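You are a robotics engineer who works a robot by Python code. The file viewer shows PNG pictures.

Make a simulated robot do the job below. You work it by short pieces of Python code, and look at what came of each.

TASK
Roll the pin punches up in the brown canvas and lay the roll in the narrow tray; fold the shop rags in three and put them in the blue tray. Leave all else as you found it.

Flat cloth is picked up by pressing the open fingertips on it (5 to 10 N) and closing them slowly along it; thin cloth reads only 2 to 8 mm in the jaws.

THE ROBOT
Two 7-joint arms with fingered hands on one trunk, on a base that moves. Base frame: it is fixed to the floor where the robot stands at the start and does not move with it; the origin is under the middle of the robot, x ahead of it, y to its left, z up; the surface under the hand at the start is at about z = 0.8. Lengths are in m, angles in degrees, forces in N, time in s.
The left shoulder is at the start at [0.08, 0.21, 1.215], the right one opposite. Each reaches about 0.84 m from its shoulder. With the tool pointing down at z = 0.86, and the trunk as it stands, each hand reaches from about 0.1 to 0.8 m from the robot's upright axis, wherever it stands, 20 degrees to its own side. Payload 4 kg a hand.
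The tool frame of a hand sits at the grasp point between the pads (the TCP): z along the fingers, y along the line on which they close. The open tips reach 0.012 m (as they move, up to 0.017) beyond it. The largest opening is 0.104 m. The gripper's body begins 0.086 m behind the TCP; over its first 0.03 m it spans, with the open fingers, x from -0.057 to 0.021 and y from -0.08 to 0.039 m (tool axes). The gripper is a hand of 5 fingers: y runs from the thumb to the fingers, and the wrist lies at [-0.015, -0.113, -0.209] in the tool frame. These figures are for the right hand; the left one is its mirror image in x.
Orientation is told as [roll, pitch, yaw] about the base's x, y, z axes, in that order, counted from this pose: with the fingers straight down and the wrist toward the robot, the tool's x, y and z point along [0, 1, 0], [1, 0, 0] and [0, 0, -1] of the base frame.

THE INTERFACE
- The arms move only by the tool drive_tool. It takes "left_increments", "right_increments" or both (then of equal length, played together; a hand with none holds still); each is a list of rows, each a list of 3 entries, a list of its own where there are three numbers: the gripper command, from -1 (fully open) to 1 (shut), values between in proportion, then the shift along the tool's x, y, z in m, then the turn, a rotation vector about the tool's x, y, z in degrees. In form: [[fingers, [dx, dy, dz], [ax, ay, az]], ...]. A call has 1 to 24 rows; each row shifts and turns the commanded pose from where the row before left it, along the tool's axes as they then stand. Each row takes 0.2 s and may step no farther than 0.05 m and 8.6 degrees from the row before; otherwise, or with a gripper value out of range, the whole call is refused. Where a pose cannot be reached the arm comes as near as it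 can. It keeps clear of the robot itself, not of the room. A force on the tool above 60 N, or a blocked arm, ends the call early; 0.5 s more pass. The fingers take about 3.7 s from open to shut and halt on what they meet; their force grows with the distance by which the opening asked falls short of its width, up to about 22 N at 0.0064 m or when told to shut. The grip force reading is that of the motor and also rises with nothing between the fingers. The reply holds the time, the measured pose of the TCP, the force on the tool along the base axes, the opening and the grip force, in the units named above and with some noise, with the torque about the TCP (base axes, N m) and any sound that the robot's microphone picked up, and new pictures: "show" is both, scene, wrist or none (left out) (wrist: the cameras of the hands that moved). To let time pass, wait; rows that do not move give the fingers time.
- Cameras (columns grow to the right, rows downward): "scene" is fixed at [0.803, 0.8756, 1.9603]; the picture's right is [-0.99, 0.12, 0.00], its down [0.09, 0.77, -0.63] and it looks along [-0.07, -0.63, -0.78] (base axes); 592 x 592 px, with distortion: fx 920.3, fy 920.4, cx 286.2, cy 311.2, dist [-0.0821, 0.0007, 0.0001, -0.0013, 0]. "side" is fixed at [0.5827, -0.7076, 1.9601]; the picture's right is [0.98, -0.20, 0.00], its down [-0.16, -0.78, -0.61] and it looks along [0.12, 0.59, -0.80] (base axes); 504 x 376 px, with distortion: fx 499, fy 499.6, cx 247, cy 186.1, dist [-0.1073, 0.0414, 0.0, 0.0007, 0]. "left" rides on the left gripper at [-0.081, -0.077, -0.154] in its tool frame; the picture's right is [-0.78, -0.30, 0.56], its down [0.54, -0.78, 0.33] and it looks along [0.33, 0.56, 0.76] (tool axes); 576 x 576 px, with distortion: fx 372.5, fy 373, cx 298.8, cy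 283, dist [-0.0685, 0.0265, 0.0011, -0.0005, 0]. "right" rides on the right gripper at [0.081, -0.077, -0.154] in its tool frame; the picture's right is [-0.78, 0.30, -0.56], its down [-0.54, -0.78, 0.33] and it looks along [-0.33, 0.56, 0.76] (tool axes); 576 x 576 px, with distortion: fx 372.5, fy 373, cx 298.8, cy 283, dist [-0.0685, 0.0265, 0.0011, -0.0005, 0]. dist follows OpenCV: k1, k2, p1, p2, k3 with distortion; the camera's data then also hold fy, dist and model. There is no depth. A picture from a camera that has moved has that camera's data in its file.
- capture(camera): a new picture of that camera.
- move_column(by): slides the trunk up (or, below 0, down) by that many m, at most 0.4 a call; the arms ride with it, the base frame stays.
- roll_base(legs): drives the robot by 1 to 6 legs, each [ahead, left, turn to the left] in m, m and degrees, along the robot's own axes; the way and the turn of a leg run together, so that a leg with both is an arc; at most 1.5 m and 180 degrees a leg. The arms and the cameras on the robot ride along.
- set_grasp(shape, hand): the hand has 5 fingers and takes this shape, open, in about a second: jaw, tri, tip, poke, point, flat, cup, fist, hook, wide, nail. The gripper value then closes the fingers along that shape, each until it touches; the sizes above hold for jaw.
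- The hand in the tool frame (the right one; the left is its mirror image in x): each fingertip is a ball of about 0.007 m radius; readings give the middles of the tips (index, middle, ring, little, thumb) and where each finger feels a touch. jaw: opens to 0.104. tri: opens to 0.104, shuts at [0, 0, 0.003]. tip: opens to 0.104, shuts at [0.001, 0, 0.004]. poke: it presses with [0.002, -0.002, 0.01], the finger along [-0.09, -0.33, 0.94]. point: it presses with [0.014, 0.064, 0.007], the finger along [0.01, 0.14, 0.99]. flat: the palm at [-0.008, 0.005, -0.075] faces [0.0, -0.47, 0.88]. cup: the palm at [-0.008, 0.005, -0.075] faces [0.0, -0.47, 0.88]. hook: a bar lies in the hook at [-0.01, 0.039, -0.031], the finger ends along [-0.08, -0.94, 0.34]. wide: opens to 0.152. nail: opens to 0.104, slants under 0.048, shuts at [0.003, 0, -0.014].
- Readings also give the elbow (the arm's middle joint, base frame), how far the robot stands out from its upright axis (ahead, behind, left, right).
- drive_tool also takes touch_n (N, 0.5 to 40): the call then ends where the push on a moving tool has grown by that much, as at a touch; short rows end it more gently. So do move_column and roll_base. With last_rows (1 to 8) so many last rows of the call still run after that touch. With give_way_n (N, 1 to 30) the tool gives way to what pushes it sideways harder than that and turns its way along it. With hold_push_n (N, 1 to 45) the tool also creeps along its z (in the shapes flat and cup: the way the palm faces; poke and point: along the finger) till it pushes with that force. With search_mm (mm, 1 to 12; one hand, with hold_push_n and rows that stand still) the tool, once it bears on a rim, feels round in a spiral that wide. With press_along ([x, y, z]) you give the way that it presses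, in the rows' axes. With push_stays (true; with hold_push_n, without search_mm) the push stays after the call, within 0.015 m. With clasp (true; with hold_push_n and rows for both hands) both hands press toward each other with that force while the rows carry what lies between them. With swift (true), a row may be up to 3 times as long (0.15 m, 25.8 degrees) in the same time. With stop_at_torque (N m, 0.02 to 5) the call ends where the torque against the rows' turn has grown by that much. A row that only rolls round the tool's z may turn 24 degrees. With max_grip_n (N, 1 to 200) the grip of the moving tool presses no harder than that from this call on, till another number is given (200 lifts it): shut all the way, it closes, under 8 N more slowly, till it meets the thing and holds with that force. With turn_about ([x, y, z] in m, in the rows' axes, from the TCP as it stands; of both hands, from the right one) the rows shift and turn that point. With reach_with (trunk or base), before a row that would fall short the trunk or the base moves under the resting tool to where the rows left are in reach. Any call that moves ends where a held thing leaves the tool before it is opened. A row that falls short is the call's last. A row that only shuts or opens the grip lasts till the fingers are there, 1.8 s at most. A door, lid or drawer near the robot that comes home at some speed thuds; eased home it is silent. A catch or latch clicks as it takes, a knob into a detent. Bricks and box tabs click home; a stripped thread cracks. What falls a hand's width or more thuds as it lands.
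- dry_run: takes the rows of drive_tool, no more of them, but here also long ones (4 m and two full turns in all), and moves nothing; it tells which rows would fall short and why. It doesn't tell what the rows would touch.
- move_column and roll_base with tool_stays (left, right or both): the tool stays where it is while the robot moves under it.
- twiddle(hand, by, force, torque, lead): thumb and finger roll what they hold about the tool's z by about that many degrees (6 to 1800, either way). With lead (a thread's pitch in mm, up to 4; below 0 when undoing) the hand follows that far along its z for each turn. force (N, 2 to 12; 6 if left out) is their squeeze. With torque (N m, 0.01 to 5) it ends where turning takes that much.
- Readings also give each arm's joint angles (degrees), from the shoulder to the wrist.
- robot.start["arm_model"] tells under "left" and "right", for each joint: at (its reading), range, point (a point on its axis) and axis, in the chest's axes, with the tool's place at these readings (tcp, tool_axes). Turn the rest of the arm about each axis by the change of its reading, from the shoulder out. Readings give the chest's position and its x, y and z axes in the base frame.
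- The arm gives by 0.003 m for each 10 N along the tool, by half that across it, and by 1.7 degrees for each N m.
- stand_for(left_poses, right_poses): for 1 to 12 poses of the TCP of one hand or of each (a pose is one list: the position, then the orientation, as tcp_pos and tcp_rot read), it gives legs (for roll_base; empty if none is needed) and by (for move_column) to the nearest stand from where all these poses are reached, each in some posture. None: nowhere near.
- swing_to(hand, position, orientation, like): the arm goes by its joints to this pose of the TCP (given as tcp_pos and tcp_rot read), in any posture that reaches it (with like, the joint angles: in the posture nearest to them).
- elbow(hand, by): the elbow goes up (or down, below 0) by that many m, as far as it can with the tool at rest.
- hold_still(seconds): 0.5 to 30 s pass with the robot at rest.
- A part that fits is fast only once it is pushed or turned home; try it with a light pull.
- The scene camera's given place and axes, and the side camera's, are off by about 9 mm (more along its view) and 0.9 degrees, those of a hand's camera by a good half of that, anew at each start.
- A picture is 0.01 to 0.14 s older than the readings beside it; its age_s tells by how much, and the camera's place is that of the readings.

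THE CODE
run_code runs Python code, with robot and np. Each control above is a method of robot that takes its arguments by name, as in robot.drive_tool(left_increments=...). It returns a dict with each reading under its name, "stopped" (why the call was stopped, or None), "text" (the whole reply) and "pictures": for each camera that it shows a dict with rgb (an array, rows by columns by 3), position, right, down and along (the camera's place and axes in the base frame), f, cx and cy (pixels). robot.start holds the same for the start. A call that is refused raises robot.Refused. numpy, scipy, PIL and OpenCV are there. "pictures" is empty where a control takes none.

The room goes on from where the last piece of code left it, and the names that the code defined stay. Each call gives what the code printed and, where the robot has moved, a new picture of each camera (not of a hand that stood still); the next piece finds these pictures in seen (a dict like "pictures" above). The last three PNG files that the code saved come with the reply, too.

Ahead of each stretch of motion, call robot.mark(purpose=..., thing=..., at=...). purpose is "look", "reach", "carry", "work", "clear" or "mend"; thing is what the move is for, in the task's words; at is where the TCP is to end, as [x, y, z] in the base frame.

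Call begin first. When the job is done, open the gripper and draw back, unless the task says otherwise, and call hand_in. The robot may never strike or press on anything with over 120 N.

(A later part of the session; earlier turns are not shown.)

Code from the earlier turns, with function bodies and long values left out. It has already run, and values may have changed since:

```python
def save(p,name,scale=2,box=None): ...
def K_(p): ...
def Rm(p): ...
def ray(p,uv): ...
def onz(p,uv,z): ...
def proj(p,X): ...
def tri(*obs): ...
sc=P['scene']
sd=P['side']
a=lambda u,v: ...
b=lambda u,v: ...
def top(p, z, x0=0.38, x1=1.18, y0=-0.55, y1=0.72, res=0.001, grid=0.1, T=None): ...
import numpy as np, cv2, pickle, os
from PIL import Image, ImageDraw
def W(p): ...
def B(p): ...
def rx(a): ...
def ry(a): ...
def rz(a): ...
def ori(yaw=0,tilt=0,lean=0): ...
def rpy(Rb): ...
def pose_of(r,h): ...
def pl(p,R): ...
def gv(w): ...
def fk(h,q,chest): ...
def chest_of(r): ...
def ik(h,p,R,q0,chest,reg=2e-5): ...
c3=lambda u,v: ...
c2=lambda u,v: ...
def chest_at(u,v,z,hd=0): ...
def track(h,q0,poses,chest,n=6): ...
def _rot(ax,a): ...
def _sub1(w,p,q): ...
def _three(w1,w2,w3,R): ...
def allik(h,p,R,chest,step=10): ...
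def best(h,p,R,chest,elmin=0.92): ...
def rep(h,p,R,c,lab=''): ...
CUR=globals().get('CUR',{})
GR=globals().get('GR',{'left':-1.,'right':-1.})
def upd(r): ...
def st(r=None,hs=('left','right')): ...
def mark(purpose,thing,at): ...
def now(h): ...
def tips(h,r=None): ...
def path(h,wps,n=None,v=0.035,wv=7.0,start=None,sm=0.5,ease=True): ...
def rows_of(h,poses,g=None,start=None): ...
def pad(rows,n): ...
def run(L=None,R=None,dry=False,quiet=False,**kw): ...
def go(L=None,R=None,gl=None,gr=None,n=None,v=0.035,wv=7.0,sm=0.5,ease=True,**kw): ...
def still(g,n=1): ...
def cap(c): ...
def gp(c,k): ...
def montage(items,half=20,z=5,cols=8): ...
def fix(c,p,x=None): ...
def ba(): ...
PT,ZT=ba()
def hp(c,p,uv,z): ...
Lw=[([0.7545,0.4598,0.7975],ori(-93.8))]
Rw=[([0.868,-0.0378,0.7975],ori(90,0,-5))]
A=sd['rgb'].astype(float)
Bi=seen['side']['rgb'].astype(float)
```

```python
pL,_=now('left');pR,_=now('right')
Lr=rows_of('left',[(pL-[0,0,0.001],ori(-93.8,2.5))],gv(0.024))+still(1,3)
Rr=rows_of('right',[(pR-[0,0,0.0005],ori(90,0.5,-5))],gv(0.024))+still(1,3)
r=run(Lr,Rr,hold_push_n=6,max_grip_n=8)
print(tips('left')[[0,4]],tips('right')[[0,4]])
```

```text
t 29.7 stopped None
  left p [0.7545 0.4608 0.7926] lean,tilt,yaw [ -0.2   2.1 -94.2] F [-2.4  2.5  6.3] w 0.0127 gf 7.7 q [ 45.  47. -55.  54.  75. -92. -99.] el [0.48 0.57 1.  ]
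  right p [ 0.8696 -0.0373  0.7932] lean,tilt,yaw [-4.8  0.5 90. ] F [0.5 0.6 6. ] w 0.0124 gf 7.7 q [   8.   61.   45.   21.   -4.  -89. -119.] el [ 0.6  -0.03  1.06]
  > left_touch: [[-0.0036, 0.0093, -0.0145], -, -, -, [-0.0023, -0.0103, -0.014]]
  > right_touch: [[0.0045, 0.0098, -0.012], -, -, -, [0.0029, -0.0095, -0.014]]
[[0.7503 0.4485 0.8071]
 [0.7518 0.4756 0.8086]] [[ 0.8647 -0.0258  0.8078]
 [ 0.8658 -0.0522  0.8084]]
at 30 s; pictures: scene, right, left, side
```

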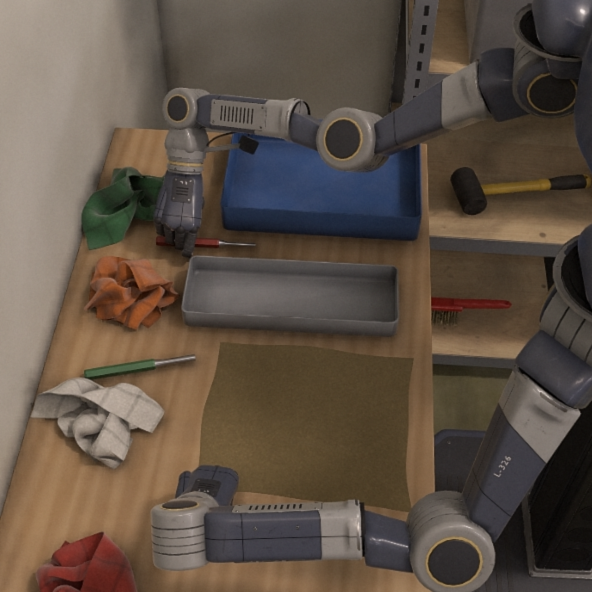

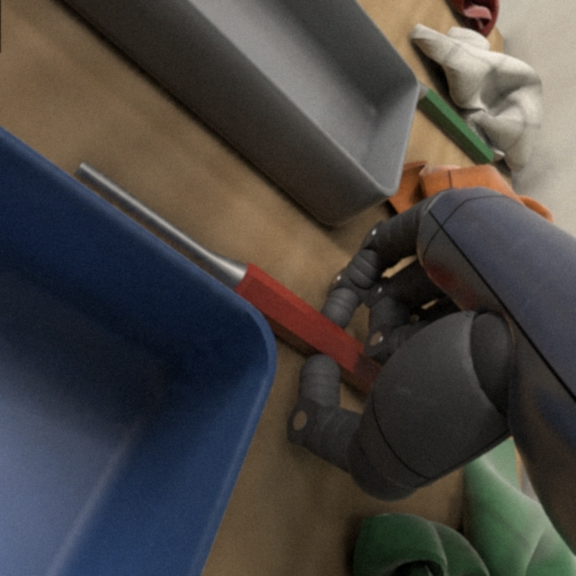

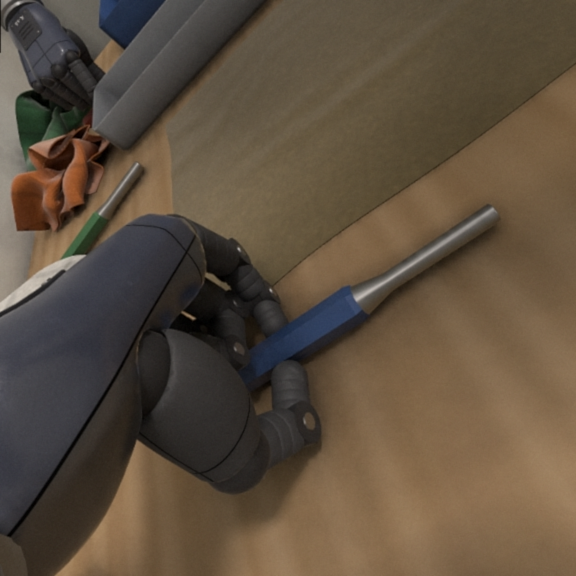

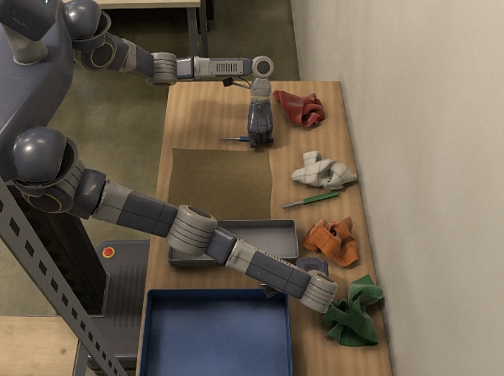

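```python
pL,_=now('left');pR,_=now('right')
mark('carry','pin punches',pL+[0,0,0.025])
r=go(L=[(pL+[0,0,0.025],None)],R=[(pR+[0,-0.001,0.025],None)],n=4)
```

```text
t 30.9 stopped None
  left p [0.7549 0.4599 0.817 ] lean,tilt,yaw [ -0.2   2.1 -94.2] F [-2.6  2.8 -1.1] w 0.0089 gf 8.0 q [ 46.  48. -54.  58.  75. -95. -95.] el [0.48 0.57 1.  ]
  right p [ 0.8689 -0.0381  0.8158] lean,tilt,yaw [-4.7  0.4 90.1] F [ 1.6  0.6 -3.3] w 0.0095 gf 7.5 q [   5.   61.   45.   27.   -3.  -94. -118.] el [ 0.6  -0.02  1.06]
  > left_touch: [[-0.003, 0.0061, -0.0139], -, -, -, [-0.0036, -0.0094, -0.0116]]
  > right_touch: [[0.0025, 0.006, -0.0127], -, -, -, [0.0023, -0.0087, -0.0123]]
at 31 s; pictures: scene, right, left, side
```

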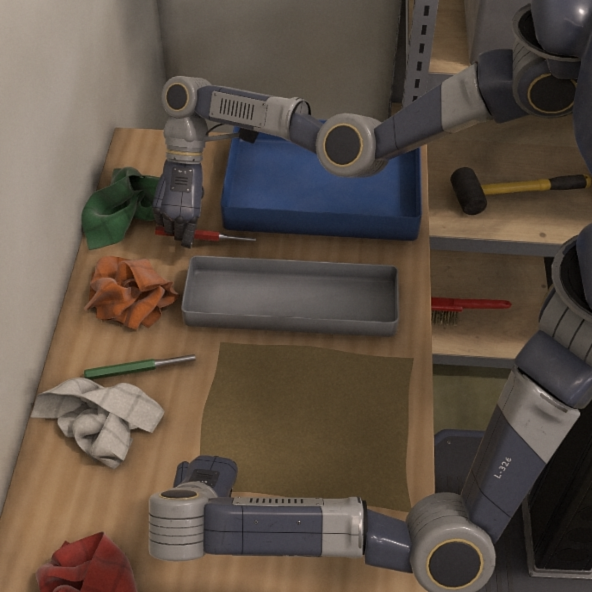

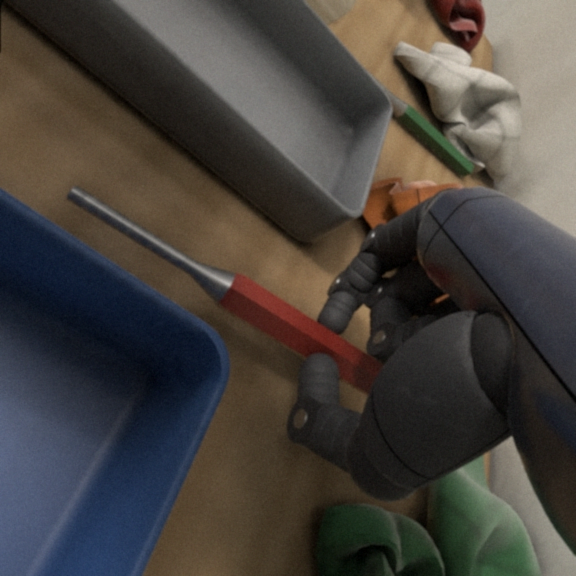

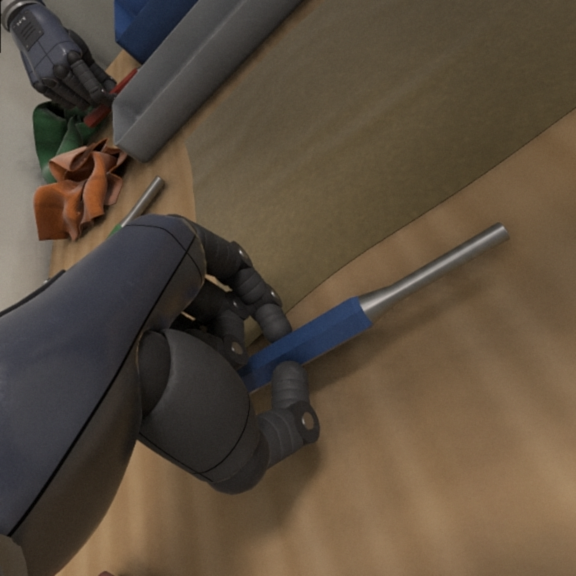

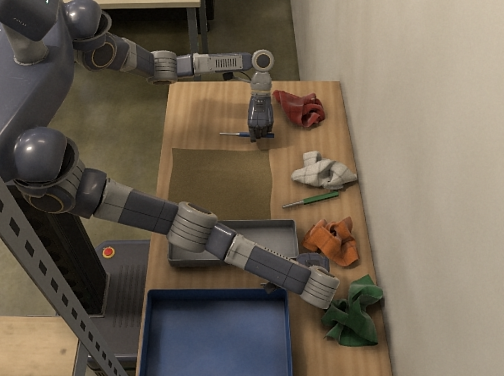

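```python
mark('carry','pin punches',[0.607,0.277,0.81])
Lw=[([0.73,0.475,0.83],None),([0.60,0.54,0.83],ori(-2,2))]
Rw=[([0.866,-0.038,0.865],None),([0.72,0.15,0.865],ori(35,0,-4)),([0.607,0.277,0.835],ori(-2,0,-4)),([0.607,0.277,0.81],None)]
r=go(L=Lw,R=Rw,v=0.024,wv=5,sm=0.8)
```

```text
t 37.6 stopped None
  left p [0.5986 0.5401 0.8291] lean,tilt,yaw [-0.1  2.  -1.9] F [-1.2  0.7  0.2] w 0.0086 gf 8.3 q [ 91. -15. -37. 119.  24. -85. -56.] el [0.33 0.32 0.93]
  right p [0.607  0.2769 0.8099] lean,tilt,yaw [-4.2 -0.1 -2.2] F [1.8 1.3 0.9] w 0.0092 gf 8.4 q [-102.   17.   49.   94.  -45.  -84.   50.] el [0.31 0.06 0.93]
  > left_touch: [[-0.0033, 0.007, -0.0144], -, -, -, [-0.0025, -0.0085, -0.0114]]
  > right_touch: [[0.0033, 0.006, -0.013], -, -, -, [0.0015, -0.0089, -0.012]]
at 38 s; pictures: scene, right, left, side
```

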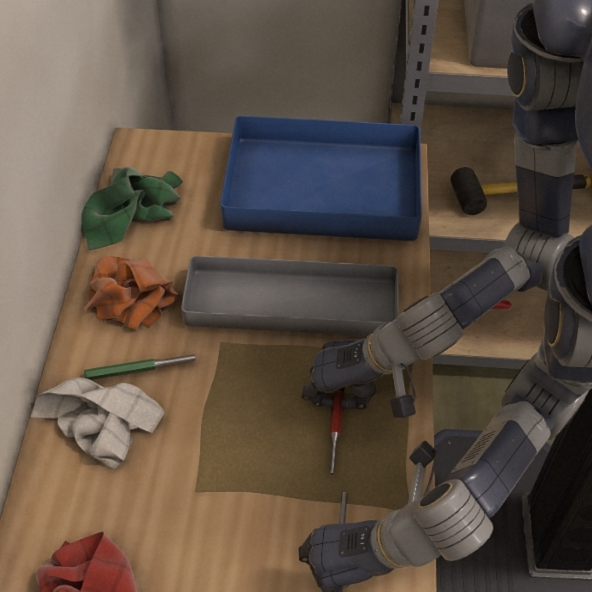

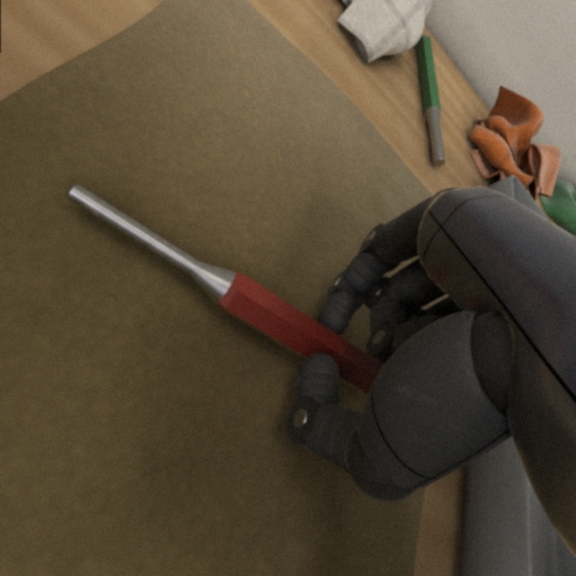

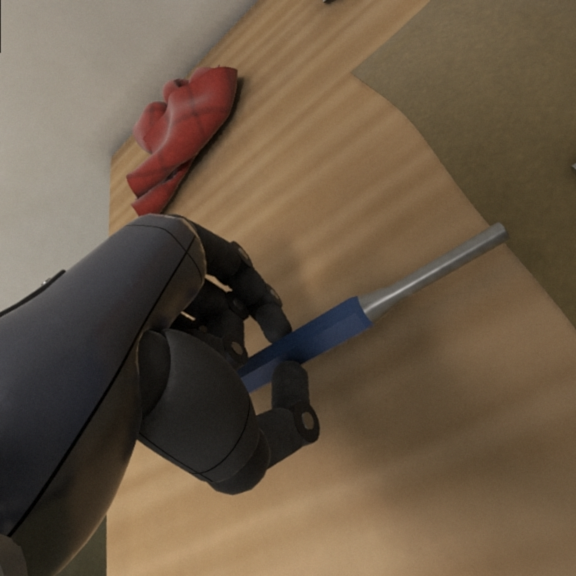

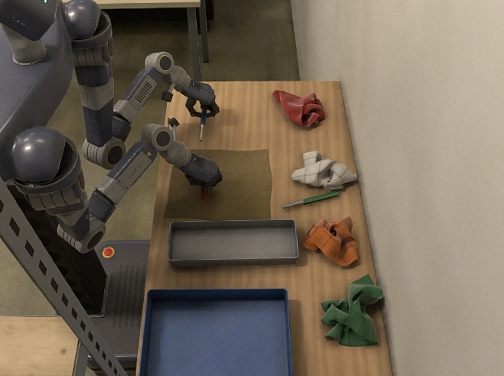

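```python
mark('carry','pin punches',[0.607,0.277,0.797])
r=go(R=[([0.607,0.277,0.7972],None)],n=2)
r=run(None,still(gv(0.022),1))
mark('carry','pin punches',[0.571,0.323,0.812])
Rw=[([0.607,0.277,0.85],None),([0.60,0.06,0.89],ori(10,0,0))]
Lw=[([0.595,0.53,0.83],None),([0.571,0.323,0.83],None),([0.571,0.323,0.812],None)]
Rr=rows_of('right',path('right',Rw,10))
Lr=still(1,3)+rows_of('left',path('left',Lw,12))
r=run(Lr,Rr)
```

```text
t 38.4 stopped None
  right p [0.6066 0.2775 0.7982] lean,tilt,yaw [-4.2 -0.  -2.2] F [2.7 0.6 0.1] w 0.0092 gf 8.3 q [-100.   15.   45.   92.  -43.  -83.   52.] el [0.32 0.05 0.92]
  > left_touch: [[-0.003, 0.0066, -0.0144], -, -, -, [-0.0034, -0.0094, -0.0129]]
  > right_touch: [[0.0028, 0.0056, -0.0133], -, -, -, [0.0022, -0.009, -0.0121]]
t 40.2 stopped None
  right p [0.6073 0.2778 0.7971] lean,tilt,yaw [-4.2 -0.1 -2.2] F [ 1.6 -0.4  0.3] w 0.0219 gf 0.1 q [-100.   16.   45.   92.  -43.  -83.   52.] el [0.32 0.05 0.92]
  > left_touch: [[-0.0034, 0.0077, -0.0139], -, -, -, [-0.0035, -0.0092, -0.0126]]
t 46.0 stopped None
  left p [0.572  0.3232 0.8119] lean,tilt,yaw [-0.3  2.  -1.9] F [-2.5 -0.9  0.7] w 0.0086 gf 7.8 q [ 23. -38. -30. 126. -16. -52.  -2.] el [0.15 0.34 0.99]
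  right p [0.6005 0.0588 0.8892] lean,tilt,yaw [ 0.3  0.4 10.2] F [ 1.4 -0.2  2.6] w 0.0219 gf 0.3 q [-72. -26.  47. 135.   4. -81.  24.] el [ 0.28 -0.14  0.95]
  > left_touch: [[-0.0026, 0.0069, -0.0142], -, -, -, [-0.0033, -0.0088, -0.0124]]
at 46 s; pictures: scene, right, left, side
```

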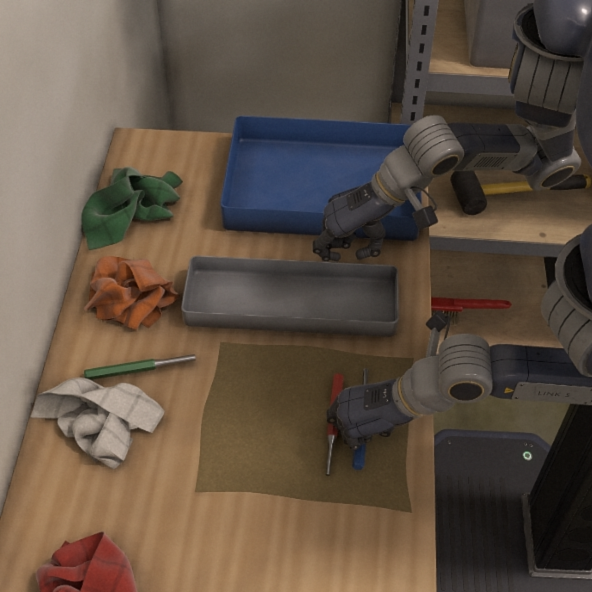

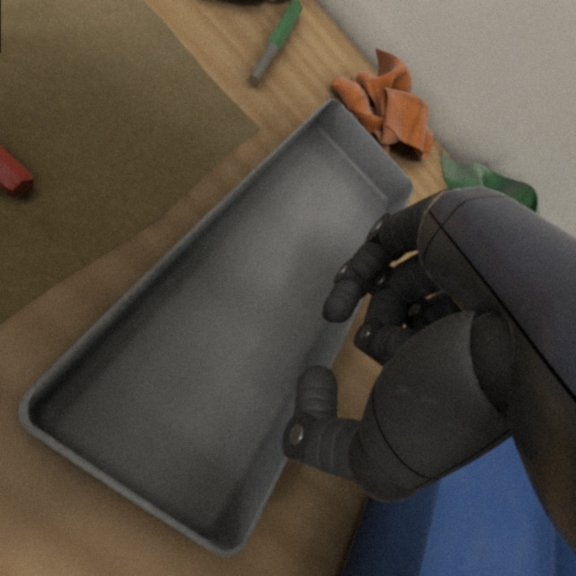

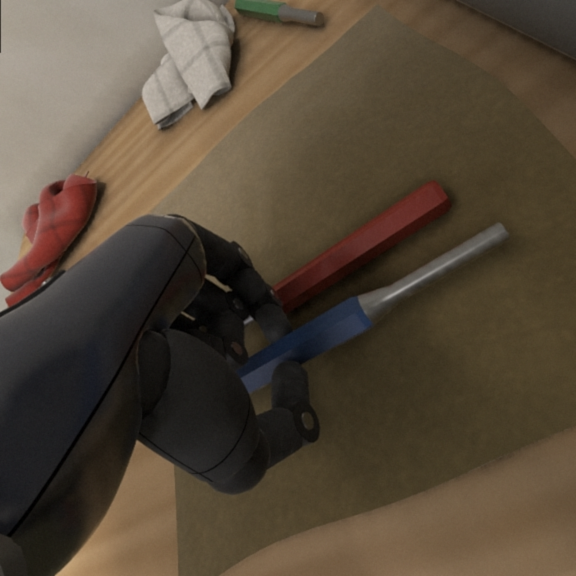

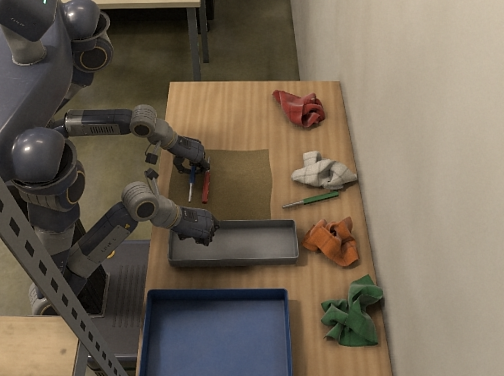

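```python
s_=seen['scene']
print(hp('scene',s_,(338,376),0.809),hp('scene',s_,(329,474),0.809),hp('left',seen['left'],(440,194),0.809))
print('blue',hp('left',seen['left'],(504,231),0.826),hp('left',seen['left'],(362,314),0.826))
pL,RL=now('left')
gd=(PT['green_end']-PT['green_tip']); gd[2]=0; gd/=np.linalg.norm(gd); gc=PT['green_end']-gd*0.071; gy=np.degrees(np.arctan2(gd[1],gd[0])); print(gc,gy)
Lw=[([0.575,0.323,0.86],None),([0.78,0.27,0.89],ori(-45,2,5)),([gc[0],gc[1],0.87],ori(gy-90,2,10)),([gc[0],gc[1],0.79],None)]
r=go(L=Lw,dry=True)
```

```text
[0.6049 0.2227 0.809 ] [0.6125 0.391  0.809 ] [0.605  0.2238 0.809 ]
blue [0.5614 0.2178 0.826 ] [0.5651 0.2799 0.826 ]
[0.9227 0.226  0.8087] 15.059343028723985
DRY: every row is in reach
left fingertips at the last pose, as now bent (base frame): [[0.944, 0.043, 0.803], [0.947, 0.058, 0.85], [0.961, 0.062, 0.859], [0.972, 0.064, 0.867], [0.943, 0.068, 0.804]]
at 46 s; pictures: scene, side
```

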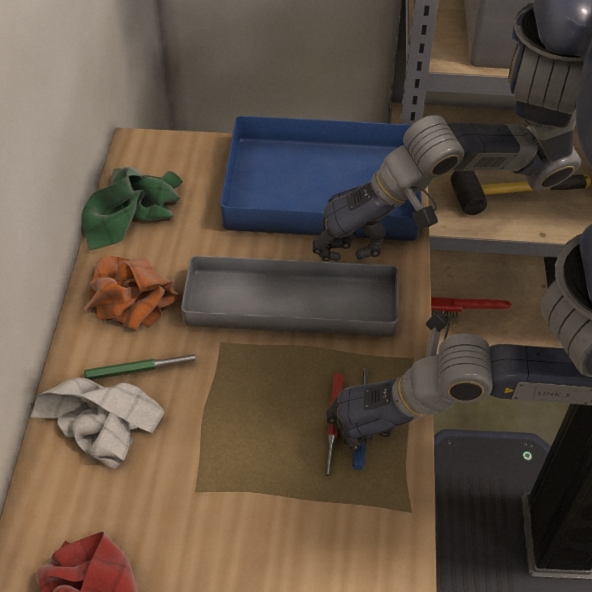

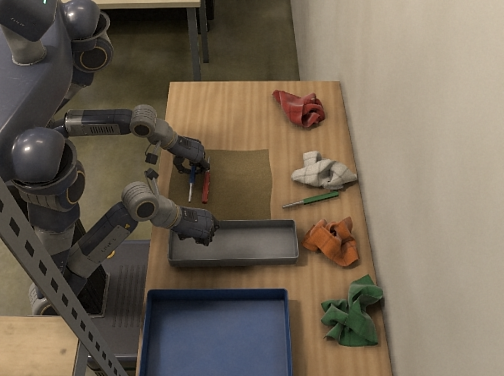

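```python
mark('carry','pin punches',[0.5775,0.324,0.798])
r=go(L=[([0.5775,0.324,0.7982],ori(-1.5,2))],n=3,quiet=True)
r=run(still(gv(0.018),1),None)
mark('reach','pin punches',[gc[0],gc[1],0.83])
Lw=[([0.575,0.323,0.86],None),([0.78,0.27,0.89],ori(-45,2,5)),([gc[0],gc[1],0.87],ori(gy-90,3,10)),([gc[0],gc[1],0.835],None)]
ps=path('left',Lw); r=run(rows_of('left',ps,[gv(0.018)]*2+[gv(0.026)]*(len(ps)-2)))
```

```text
t 48.1 stopped None
  left p [0.5777 0.3238 0.7982] lean,tilt,yaw [ 0.3  1.9 -1.4] F [-1.9 -0.3  2.2] w 0.0167 gf 0.0 q [ 24. -37. -30. 123. -17. -50.  -1.] el [0.16 0.34 0.99]
t 52.4 stopped None
  left p [0.9227 0.2252 0.8373] lean,tilt,yaw [ 10.1   3.3 -75. ] F [ 0.4 -0.1  2.2] w 0.0262 gf 0.1 q [  3.  57. -36.  35.  63. -60. -72.] el [0.58 0.44 1.04]
at 52 s; pictures: scene, left, side
```

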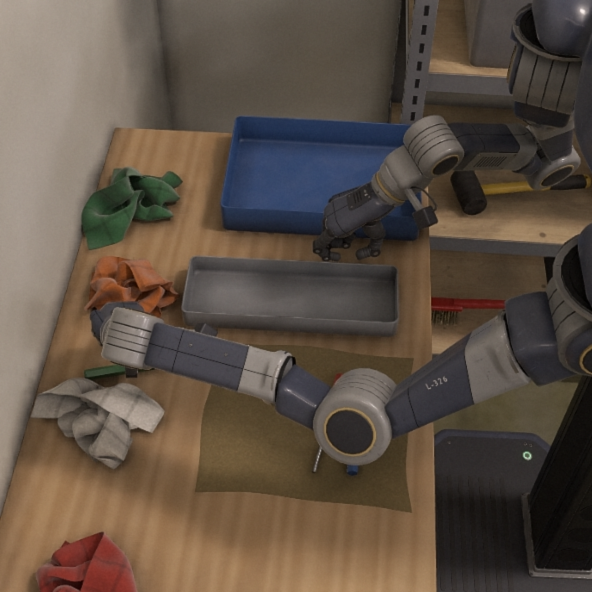

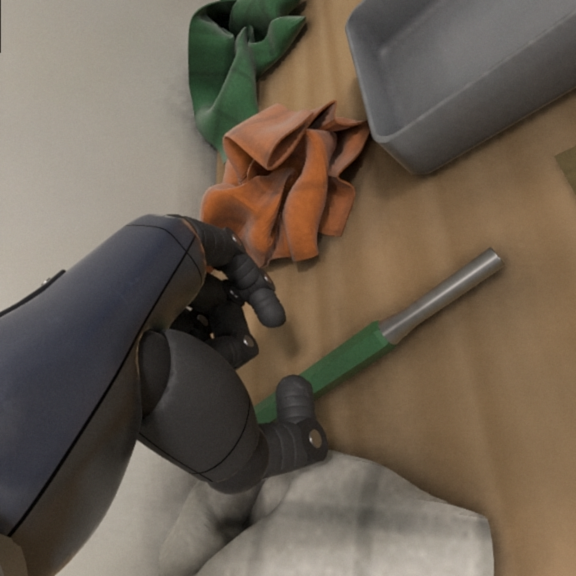

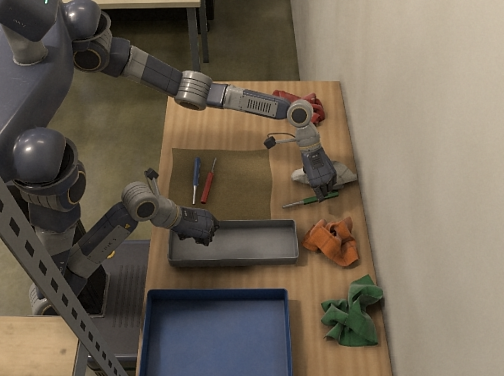

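```python
t_=hp('left',seen['left'],(496,259),0.8075);n_=hp('left',seen['left'],(383,335),0.8075); print(t_,n_)
print('red',hp('side',seen['side'],(204.5,203),0.809),hp('scene',seen['scene'],(316,472),0.809),'blue',hp('side',seen['side'],(194,205),0.809),hp('scene',seen['scene'],(352,474),0.809))
def tcp_for(tipmid,R,off): return np.array(tipmid)-R@np.array(off)
Rg=ori(gy-90,3,10); offL=[-0.0026,-0.0008,-0.0142]
pg=tcp_for([gc[0]-0.001,gc[1],0.8065],Rg,offL); print(pg)
mark('reach','pin punches',pg)
r=go(L=[(pg+[0,0,0.012],Rg),(pg,Rg)],v=0.014,quiet=True)
r=run(still(gv(0.026),2),None,hold_push_n=6); print(tips('left')[[0,4]])
```

```text
[0.8273 0.2027 0.8075] [0.8884 0.2183 0.8075]
red [0.6056 0.2186 0.809 ] [0.6309 0.389  0.809 ] blue [0.5759 0.2124 0.809 ] [0.58  0.389 0.809]
[0.9269 0.2259 0.793 ]
t 54.3 stopped None
  left p [0.9278 0.2263 0.7942] lean,tilt,yaw [ 10.1   2.7 -75. ] F [-2.2  1.8  5.9] w 0.0257 gf 0.0 q [ -1.  58. -33.  23.  66. -55. -81.] el [0.59 0.42 1.04]
  > left_touch: [[-0.006, 0.0161, -0.0062], -, -, -, [-0.0069, -0.023, -0.0075]]
[[0.929  0.2067 0.8079]
 [0.9186 0.2467 0.8074]]
at 54 s; pictures: scene, left, side
```

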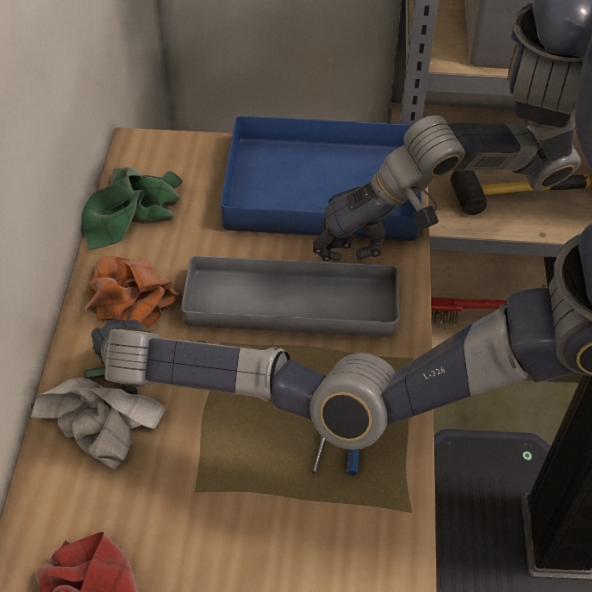

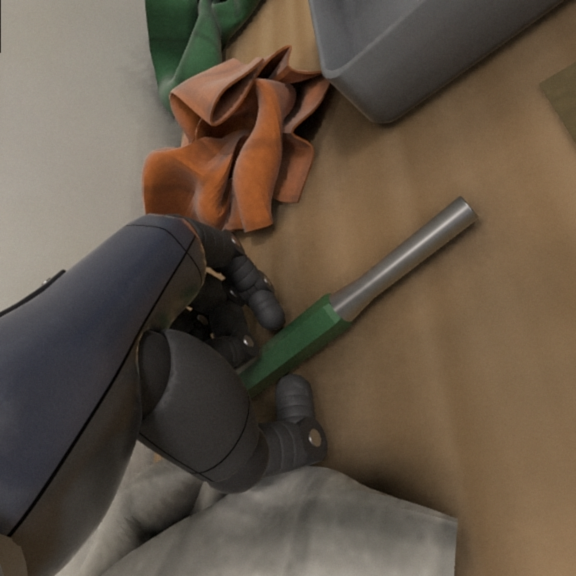

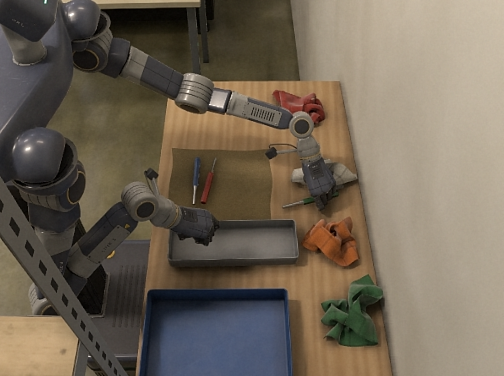

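```python
pL,RL=now('left')
r=run(rows_of('left',[(pL-gd*0.007,RL)],gv(0.026))+still(1,3),None,hold_push_n=6,max_grip_n=8)
pL,RL=now('left'); mark('carry','pin punches',pL+[0,0,0.025])
r=go(L=[(pL+[0,0,0.025],None)],n=4)
```

```text
t 56.5 stopped None
  left p [0.9213 0.2248 0.7935] lean,tilt,yaw [ 10.2   2.8 -75. ] F [-1.3  2.6  6.3] w 0.0127 gf 7.9 q [  0.  56. -34.  27.  64. -55. -79.] el [0.58 0.42 1.04]
  > left_touch: [[-0.0033, 0.008, -0.0127], -, -, -, [-0.004, -0.0115, -0.014]]
t 57.8 stopped None
  left p [0.9208 0.2244 0.815 ] lean,tilt,yaw [ 10.1   2.6 -75. ] F [-2.2  2.3 -1. ] w 0.0111 gf 8.1 q [  2.  56. -34.  32.  62. -58. -74.] el [0.58 0.43 1.03]
  > left_touch: [[-0.0008, 0.0073, -0.0098], -, -, -, [-0.0004, -0.0093, -0.0086]]
at 58 s; pictures: scene, left, side
```

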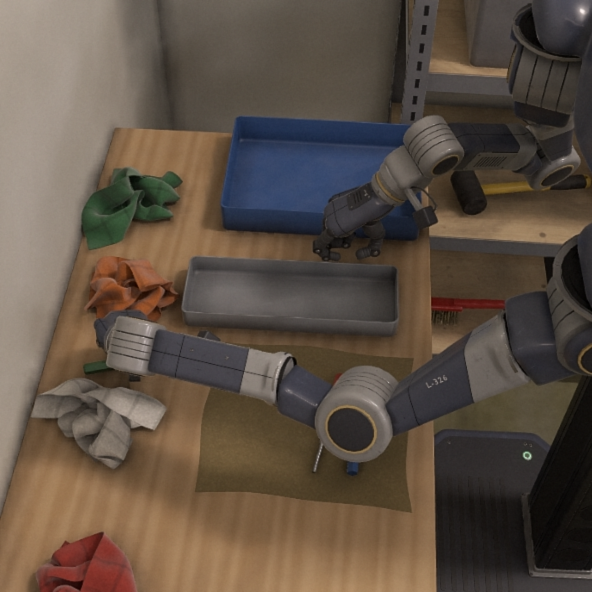

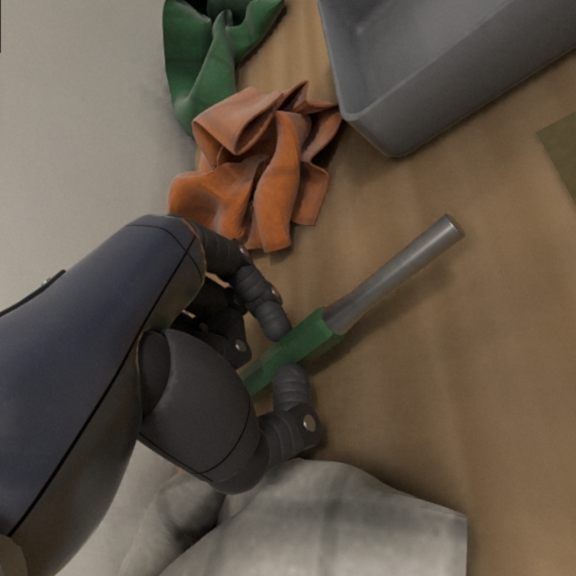

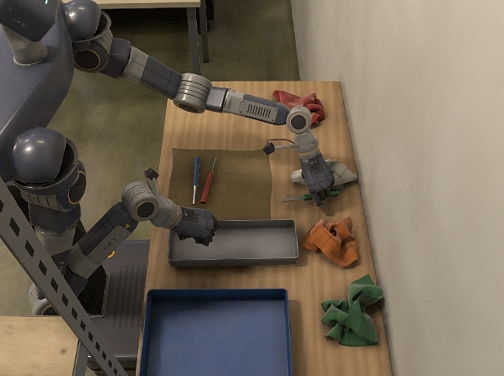

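```python
mark('carry','pin punches',[0.597,0.314,0.82])
Lw=[([0.80,0.225,0.815],ori(-70,3,10)),([0.68,0.30,0.818],ori(-10,3,10)),([0.65,0.312,0.824],ori(-4,3,10)),([0.60,0.314,0.824],None)]
go(L=Lw,dry=True)
r=go(L=Lw,v=0.022,wv=5,sm=0.8)
```

```text
DRY: every row is in reach
left fingertips at the last pose, as now bent (base frame): [[0.656, 0.191, 0.836], [0.641, 0.2, 0.879], [0.641, 0.216, 0.889], [0.642, 0.226, 0.896], [0.63, 0.198, 0.836]]
t 63.8 stopped None
  left p [0.5997 0.314  0.8224] lean,tilt,yaw [ 9.6  3.  -3.8] F [-1.5 -0.5  0.5] w 0.0108 gf 8.1 q [ 16. -27. -38. 122. -34. -62.  13.] el [0.19 0.38 0.96]
  > left_touch: [[-0.0015, 0.0071, -0.0076], -, -, -, [0.0, -0.0083, -0.0092]]
at 64 s; pictures: scene, left, side
```

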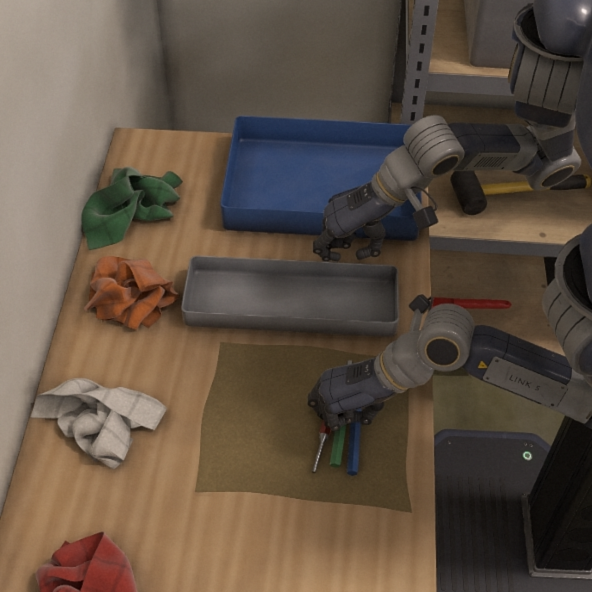

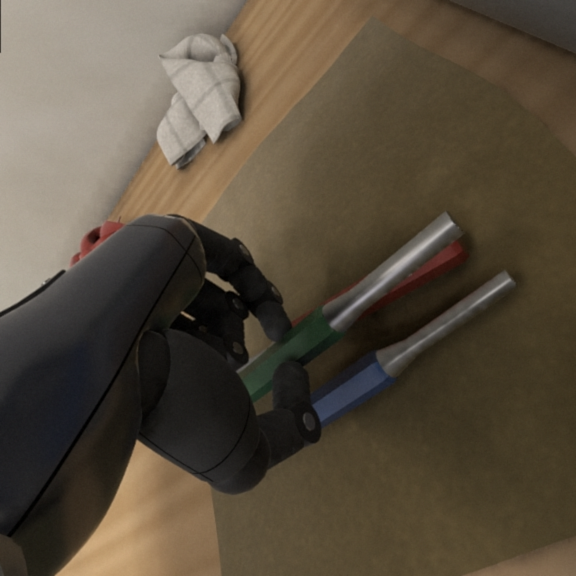

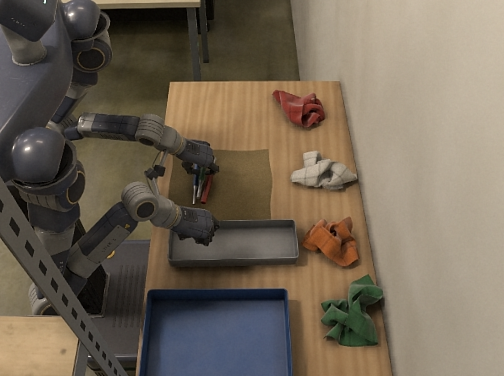

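```python
print(hp('scene',seen['scene'],(335,465),0.831),hp('left',seen['left'],(453,222),0.831),hp('left',seen['left'],(331,319),0.831))
print(hp('left',seen['left'],(511,280),0.809),hp('left',seen['left'],(459,250),0.809))
mark('carry','pin punches',[0.5995,0.314,0.81])
r=go(L=[([0.5995,0.314,0.8095],ori(-5,3,10))],n=3)
r=run(still(gv(0.02),1),None)
```

```text
[0.605  0.3883 0.831 ] [0.595  0.2186 0.831 ] [0.598  0.2823 0.831 ]
[0.5734 0.2179 0.809 ] [0.5972 0.2251 0.809 ]
t 64.8 stopped None
  left p [0.5993 0.3134 0.8098] lean,tilt,yaw [10.2  3.3 -4.9] F [-1.1  2.2  0.5] w 0.0105 gf 7.6 q [ 15. -28. -37. 120. -35. -59.  13.] el [0.19 0.38 0.96]
  > left_touch: [[-0.0006, 0.0068, -0.0076], -, -, -, [-0.0012, -0.01, -0.0081]]
t 66.1 stopped None
  left p [0.5992 0.3134 0.8103] lean,tilt,yaw [10.2  3.3 -4.9] F [-1.1  2.7  0.9] w 0.0197 gf 0.1 q [ 15. -28. -37. 120. -35. -59.  13.] el [0.19 0.38 0.96]
at 66 s; pictures: scene, left, side
```

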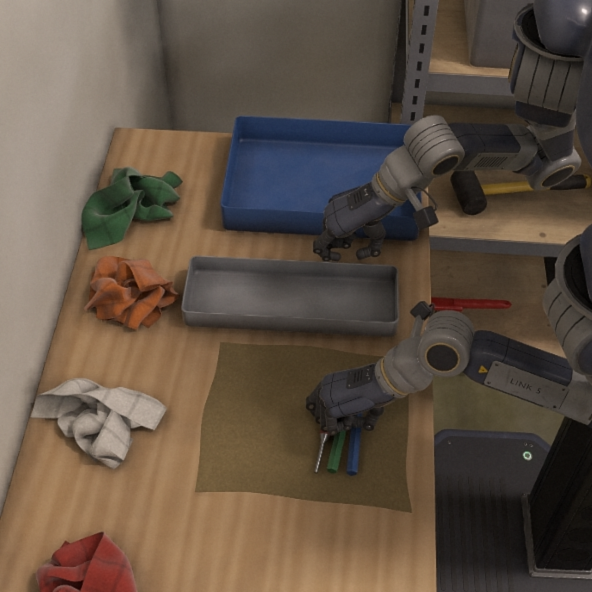

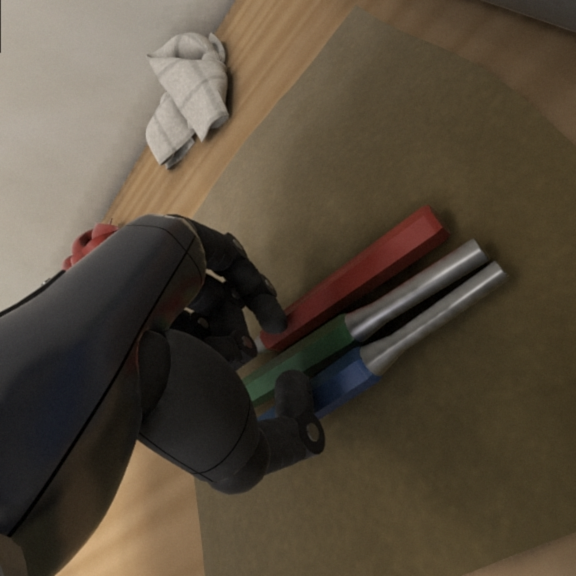

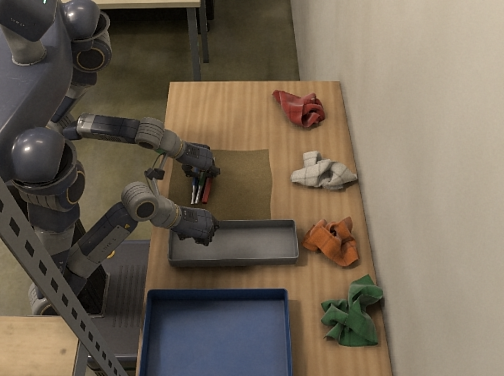

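```python
mark('reach','brown canvas',[0.49,0.41,0.88])
r=upd(robot.move_column(by=0.07))
r=upd(robot.roll_base(legs=[[-0.11,0.10,0]]))
r=upd(robot.set_grasp(shape='jaw',hand='left')); r=upd(robot.set_grasp(shape='jaw',hand='right')); GR['left']=GR['right']=-1
st(); print(chest_of(CUR)[0])
def topb(c,p,z=0.803,u0=0.42,u1=1.1,v0=-0.36,v1=0.78,res=0.001,grid=0.05):
    return top(fix(c,p),z,u0,u1,v0,v1,res,grid,T=W)
```

```text
t 71.4 stopped None
  left p [0.4898 0.4123 0.8801] lean,tilt,yaw [10.2  3.3 -4.9] F [-3.3 -1.1  1.4] w 0.0956 gf 0.2 q [ 15. -28. -37. 120. -35. -59.  12.] el [0.08 0.48 1.03]
  right p [0.491  0.1573 0.9589] lean,tilt,yaw [ 0.3  0.2 10.1] F [-1.2 -0.3  0.5] w 0.0975 gf 0.0 q [-72. -25.  47. 135.   5. -82.  24.] el [ 0.17 -0.04  1.02]
[0.1515 0.2974 1.2851]
at 72 s; pictures: scene, right, left, side
```

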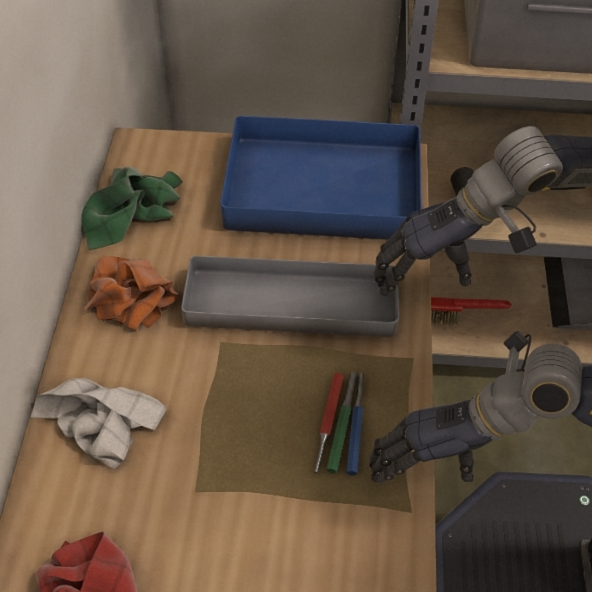

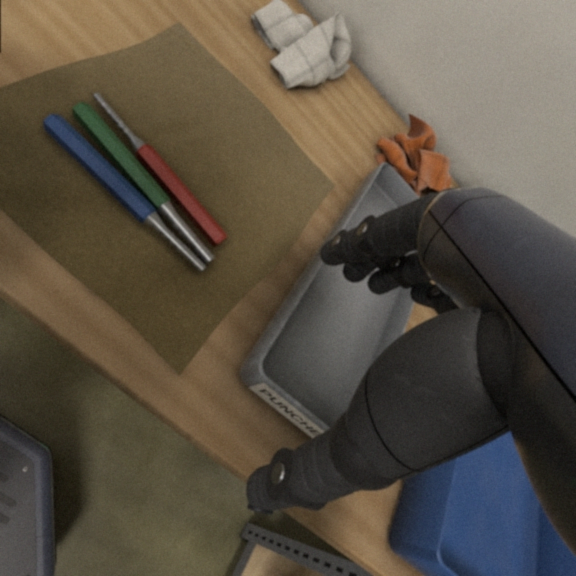

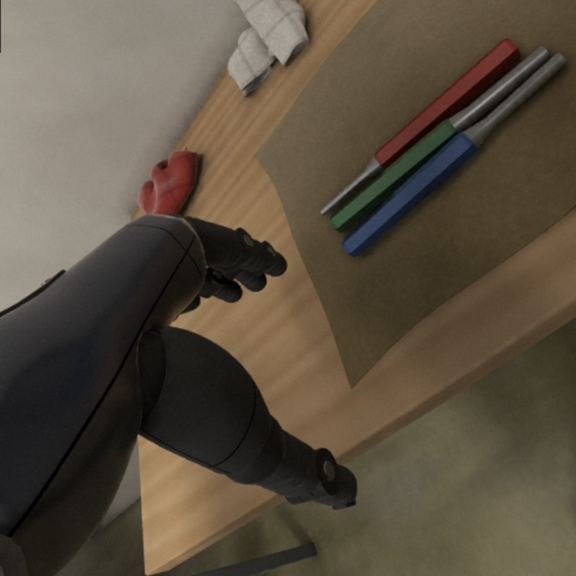

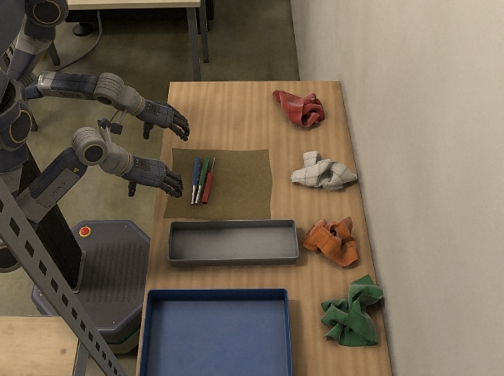

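```python
ims=[topb(c,seen[c],0.802,0.44,0.84,0.12,0.48,0.0007,0.05) for c in ('scene','left','right')]
def hcat(ims):
    im=Image.new('RGB',(sum(i.width for i in ims),max(i.height for i in ims))); x=0
    for i in ims: im.paste(i,(x,0)); x+=i.width
    return im
hcat(ims).save('a.png')
```

```text
at 72 s; pictures: a.png
```

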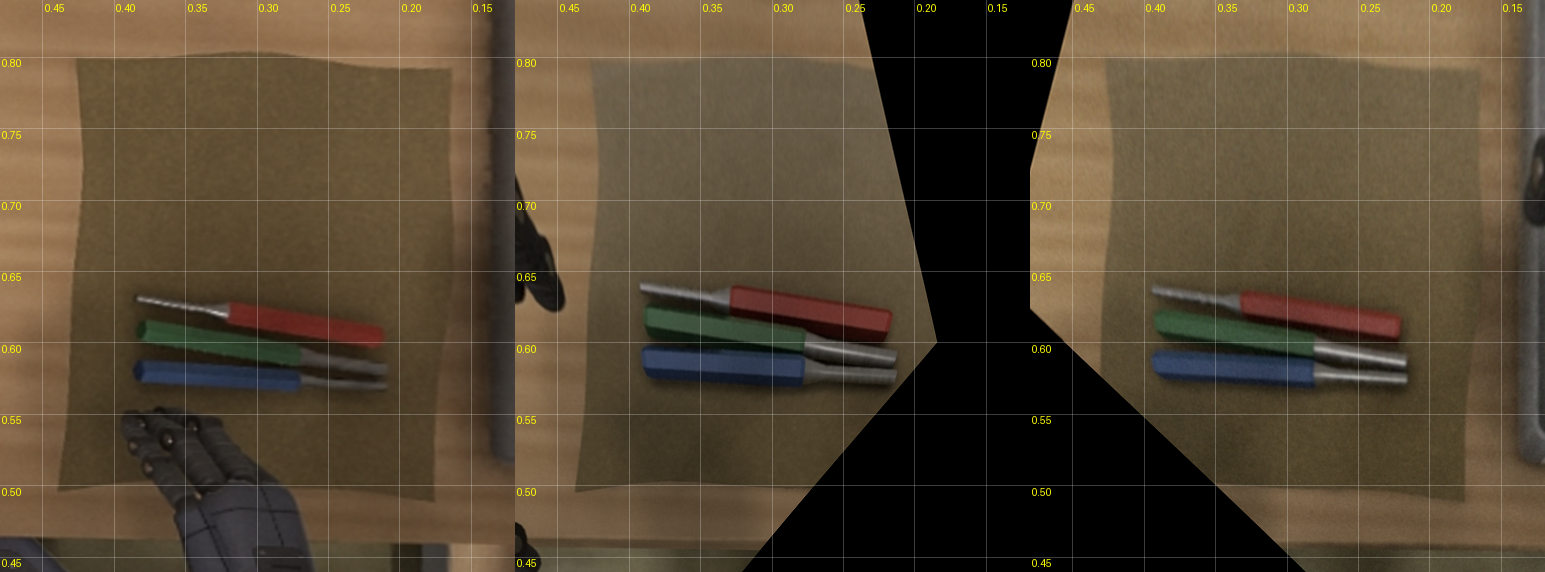

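```python
RL=ori(-18,2); RR=ori(15,2)
pl_=np.array([0.526,0.4015,0.0]); pr_=np.array([0.518,0.2105,0.0]); Z=np.array([0,0,1.])
mark('reach','brown canvas',pl_+Z*0.814)
Lw=[(pl_+Z*0.85,RL),(pl_+Z*0.825,RL)];Rw=[(pr_+Z*0.87,RR),(pr_+Z*0.825,RR)]
r=go(L=Lw,R=Rw,gl=gv(0.026),gr=gv(0.026),n=12)
print(tips('left'),tips('right'))
```

```text
t 75.3 stopped None
  left p [0.5256 0.4017 0.825 ] lean,tilt,yaw [  0.2   1.8 -17.8] F [-1.2  0.3  1.2] w 0.0275 gf 0.2 q [ 13. -19. -22. 108.   1. -53. -13.] el [0.12 0.49 1.01]
  right p [0.5182 0.2107 0.825 ] lean,tilt,yaw [-0.2  1.8 15. ] F [0.9 2.2 1.3] w 0.027 gf 0.2 q [-74. -23.  34. 109.  -8. -55.  33.] el [ 0.18 -0.04  1.02]
[[0.5422 0.3904 0.8213]
 [0.5478 0.4062 0.822 ]
 [0.5536 0.4206 0.8251]
 [0.5593 0.4347 0.838 ]
 [0.5055 0.4083 0.8211]] [[0.5363 0.2223 0.8214]
 [0.541  0.2056 0.8212]
 [0.5451 0.1901 0.8259]
 [0.5507 0.1744 0.8378]
 [0.4984 0.2054 0.8207]]
at 75 s; pictures: scene, right, left, side
```

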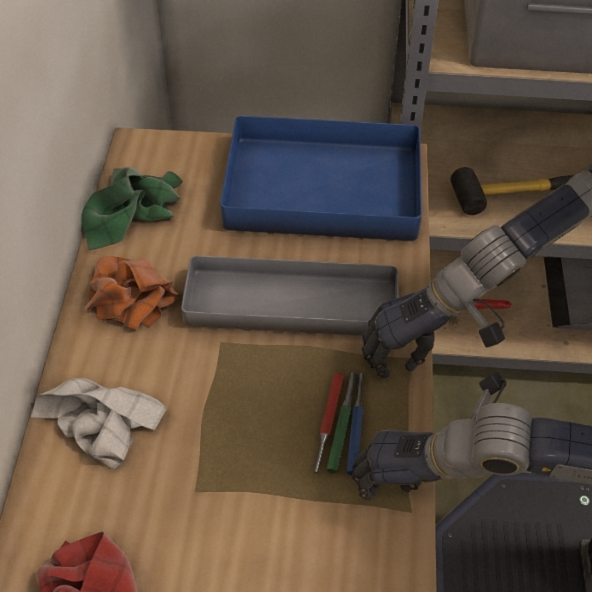

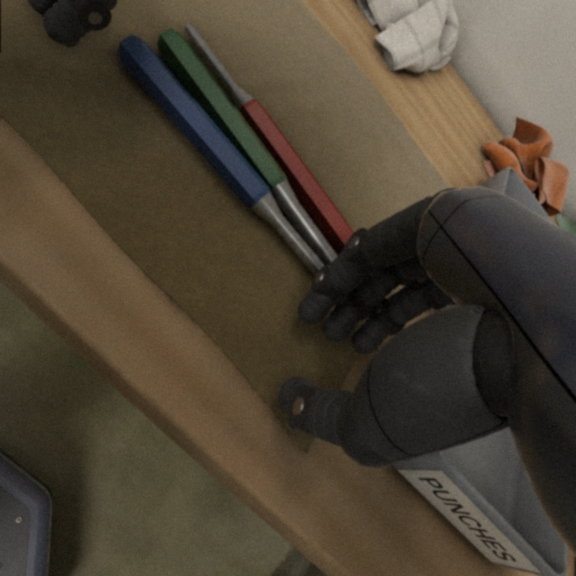

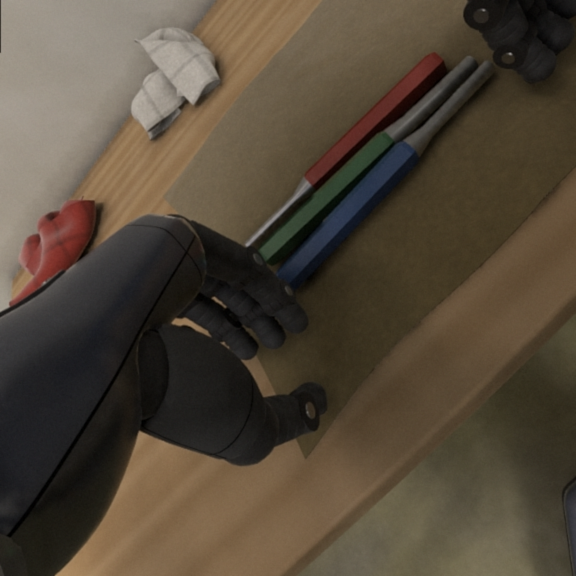

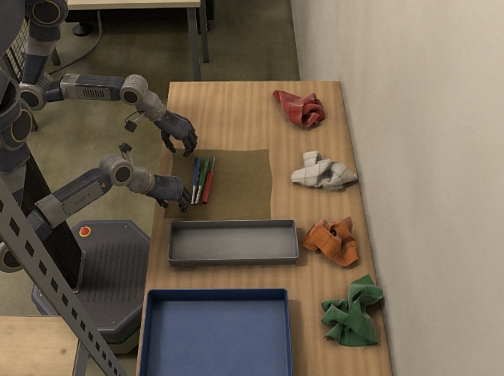

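```python
mark('reach','brown canvas',pl_+Z*0.812)
r=go(L=[(pl_+Z*0.812,RL)],R=[(pr_+Z*0.812,RR)],n=2,quiet=True)
r=run(still(gv(0.026),3),still(gv(0.026),3),hold_push_n=8); print(tips('left')[[0,1,4]],tips('right')[[0,1,4]])
mark('work','brown canvas',pl_+Z*0.812+[0.01,0,0])
rows=[[1.0,[0,0.0025,0],[0,0,0]]]*4+still(1,2)
r=run(rows,rows,hold_push_n=8,max_grip_n=20); print(tips('left')[[0,1,4]],tips('right')[[0,1,4]])
```

```text
t 77.2 stopped None
  left p [0.5263 0.4014 0.8132] lean,tilt,yaw [ -0.1   2.2 -18.1] F [-2.2 -1.   8.1] w 0.0254 gf 0.0 q [ 13. -19. -21. 106.   2. -50. -14.] el [0.12 0.49 1.01]
  right p [0.5176 0.2107 0.8137] lean,tilt,yaw [ 0.3  2.3 15. ] F [2.2 0.5 9.7] w 0.0248 gf 0.0 q [-73. -24.  33. 107.  -8. -52.  34.] el [ 0.18 -0.04  1.02]
  > left_touch: [-, -, -, -, [-0.0032, -0.0244, 0.0121]]
  > right_touch: [-, -, -, -, [0.003, -0.0242, 0.0133]]
[[0.5428 0.39   0.8096]
 [0.5486 0.4058 0.8102]
 [0.5062 0.4081 0.8092]] [[0.5357 0.2225 0.8104]
 [0.5404 0.2057 0.81  ]
 [0.4978 0.2056 0.8092]]
t 78.9 stopped None
  left p [0.5359 0.3987 0.8125] lean,tilt,yaw [ -0.    2.2 -18.1] F [-1.7 -1.   3.8] w 0.0 gf 20.0 q [ 13. -17. -22. 104.   2. -50. -13.] el [0.13 0.49 1.  ]
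  right p [0.5278 0.2141 0.8129] lean,tilt,yaw [ 0.3  2.5 15. ] F [1.7 1.4 5.4] w 0.0 gf 20.4 q [-74. -22.  35. 105.  -7. -52.  32.] el [ 0.19 -0.03  1.01]
[[0.5379 0.392  0.8079]
 [0.5397 0.4085 0.8081]
 [0.5332 0.4014 0.8092]] [[0.528  0.2237 0.8092]
 [0.5328 0.2037 0.8088]
 [0.5242 0.2137 0.8097]]
at 79 s; pictures: scene, right, left, side
```

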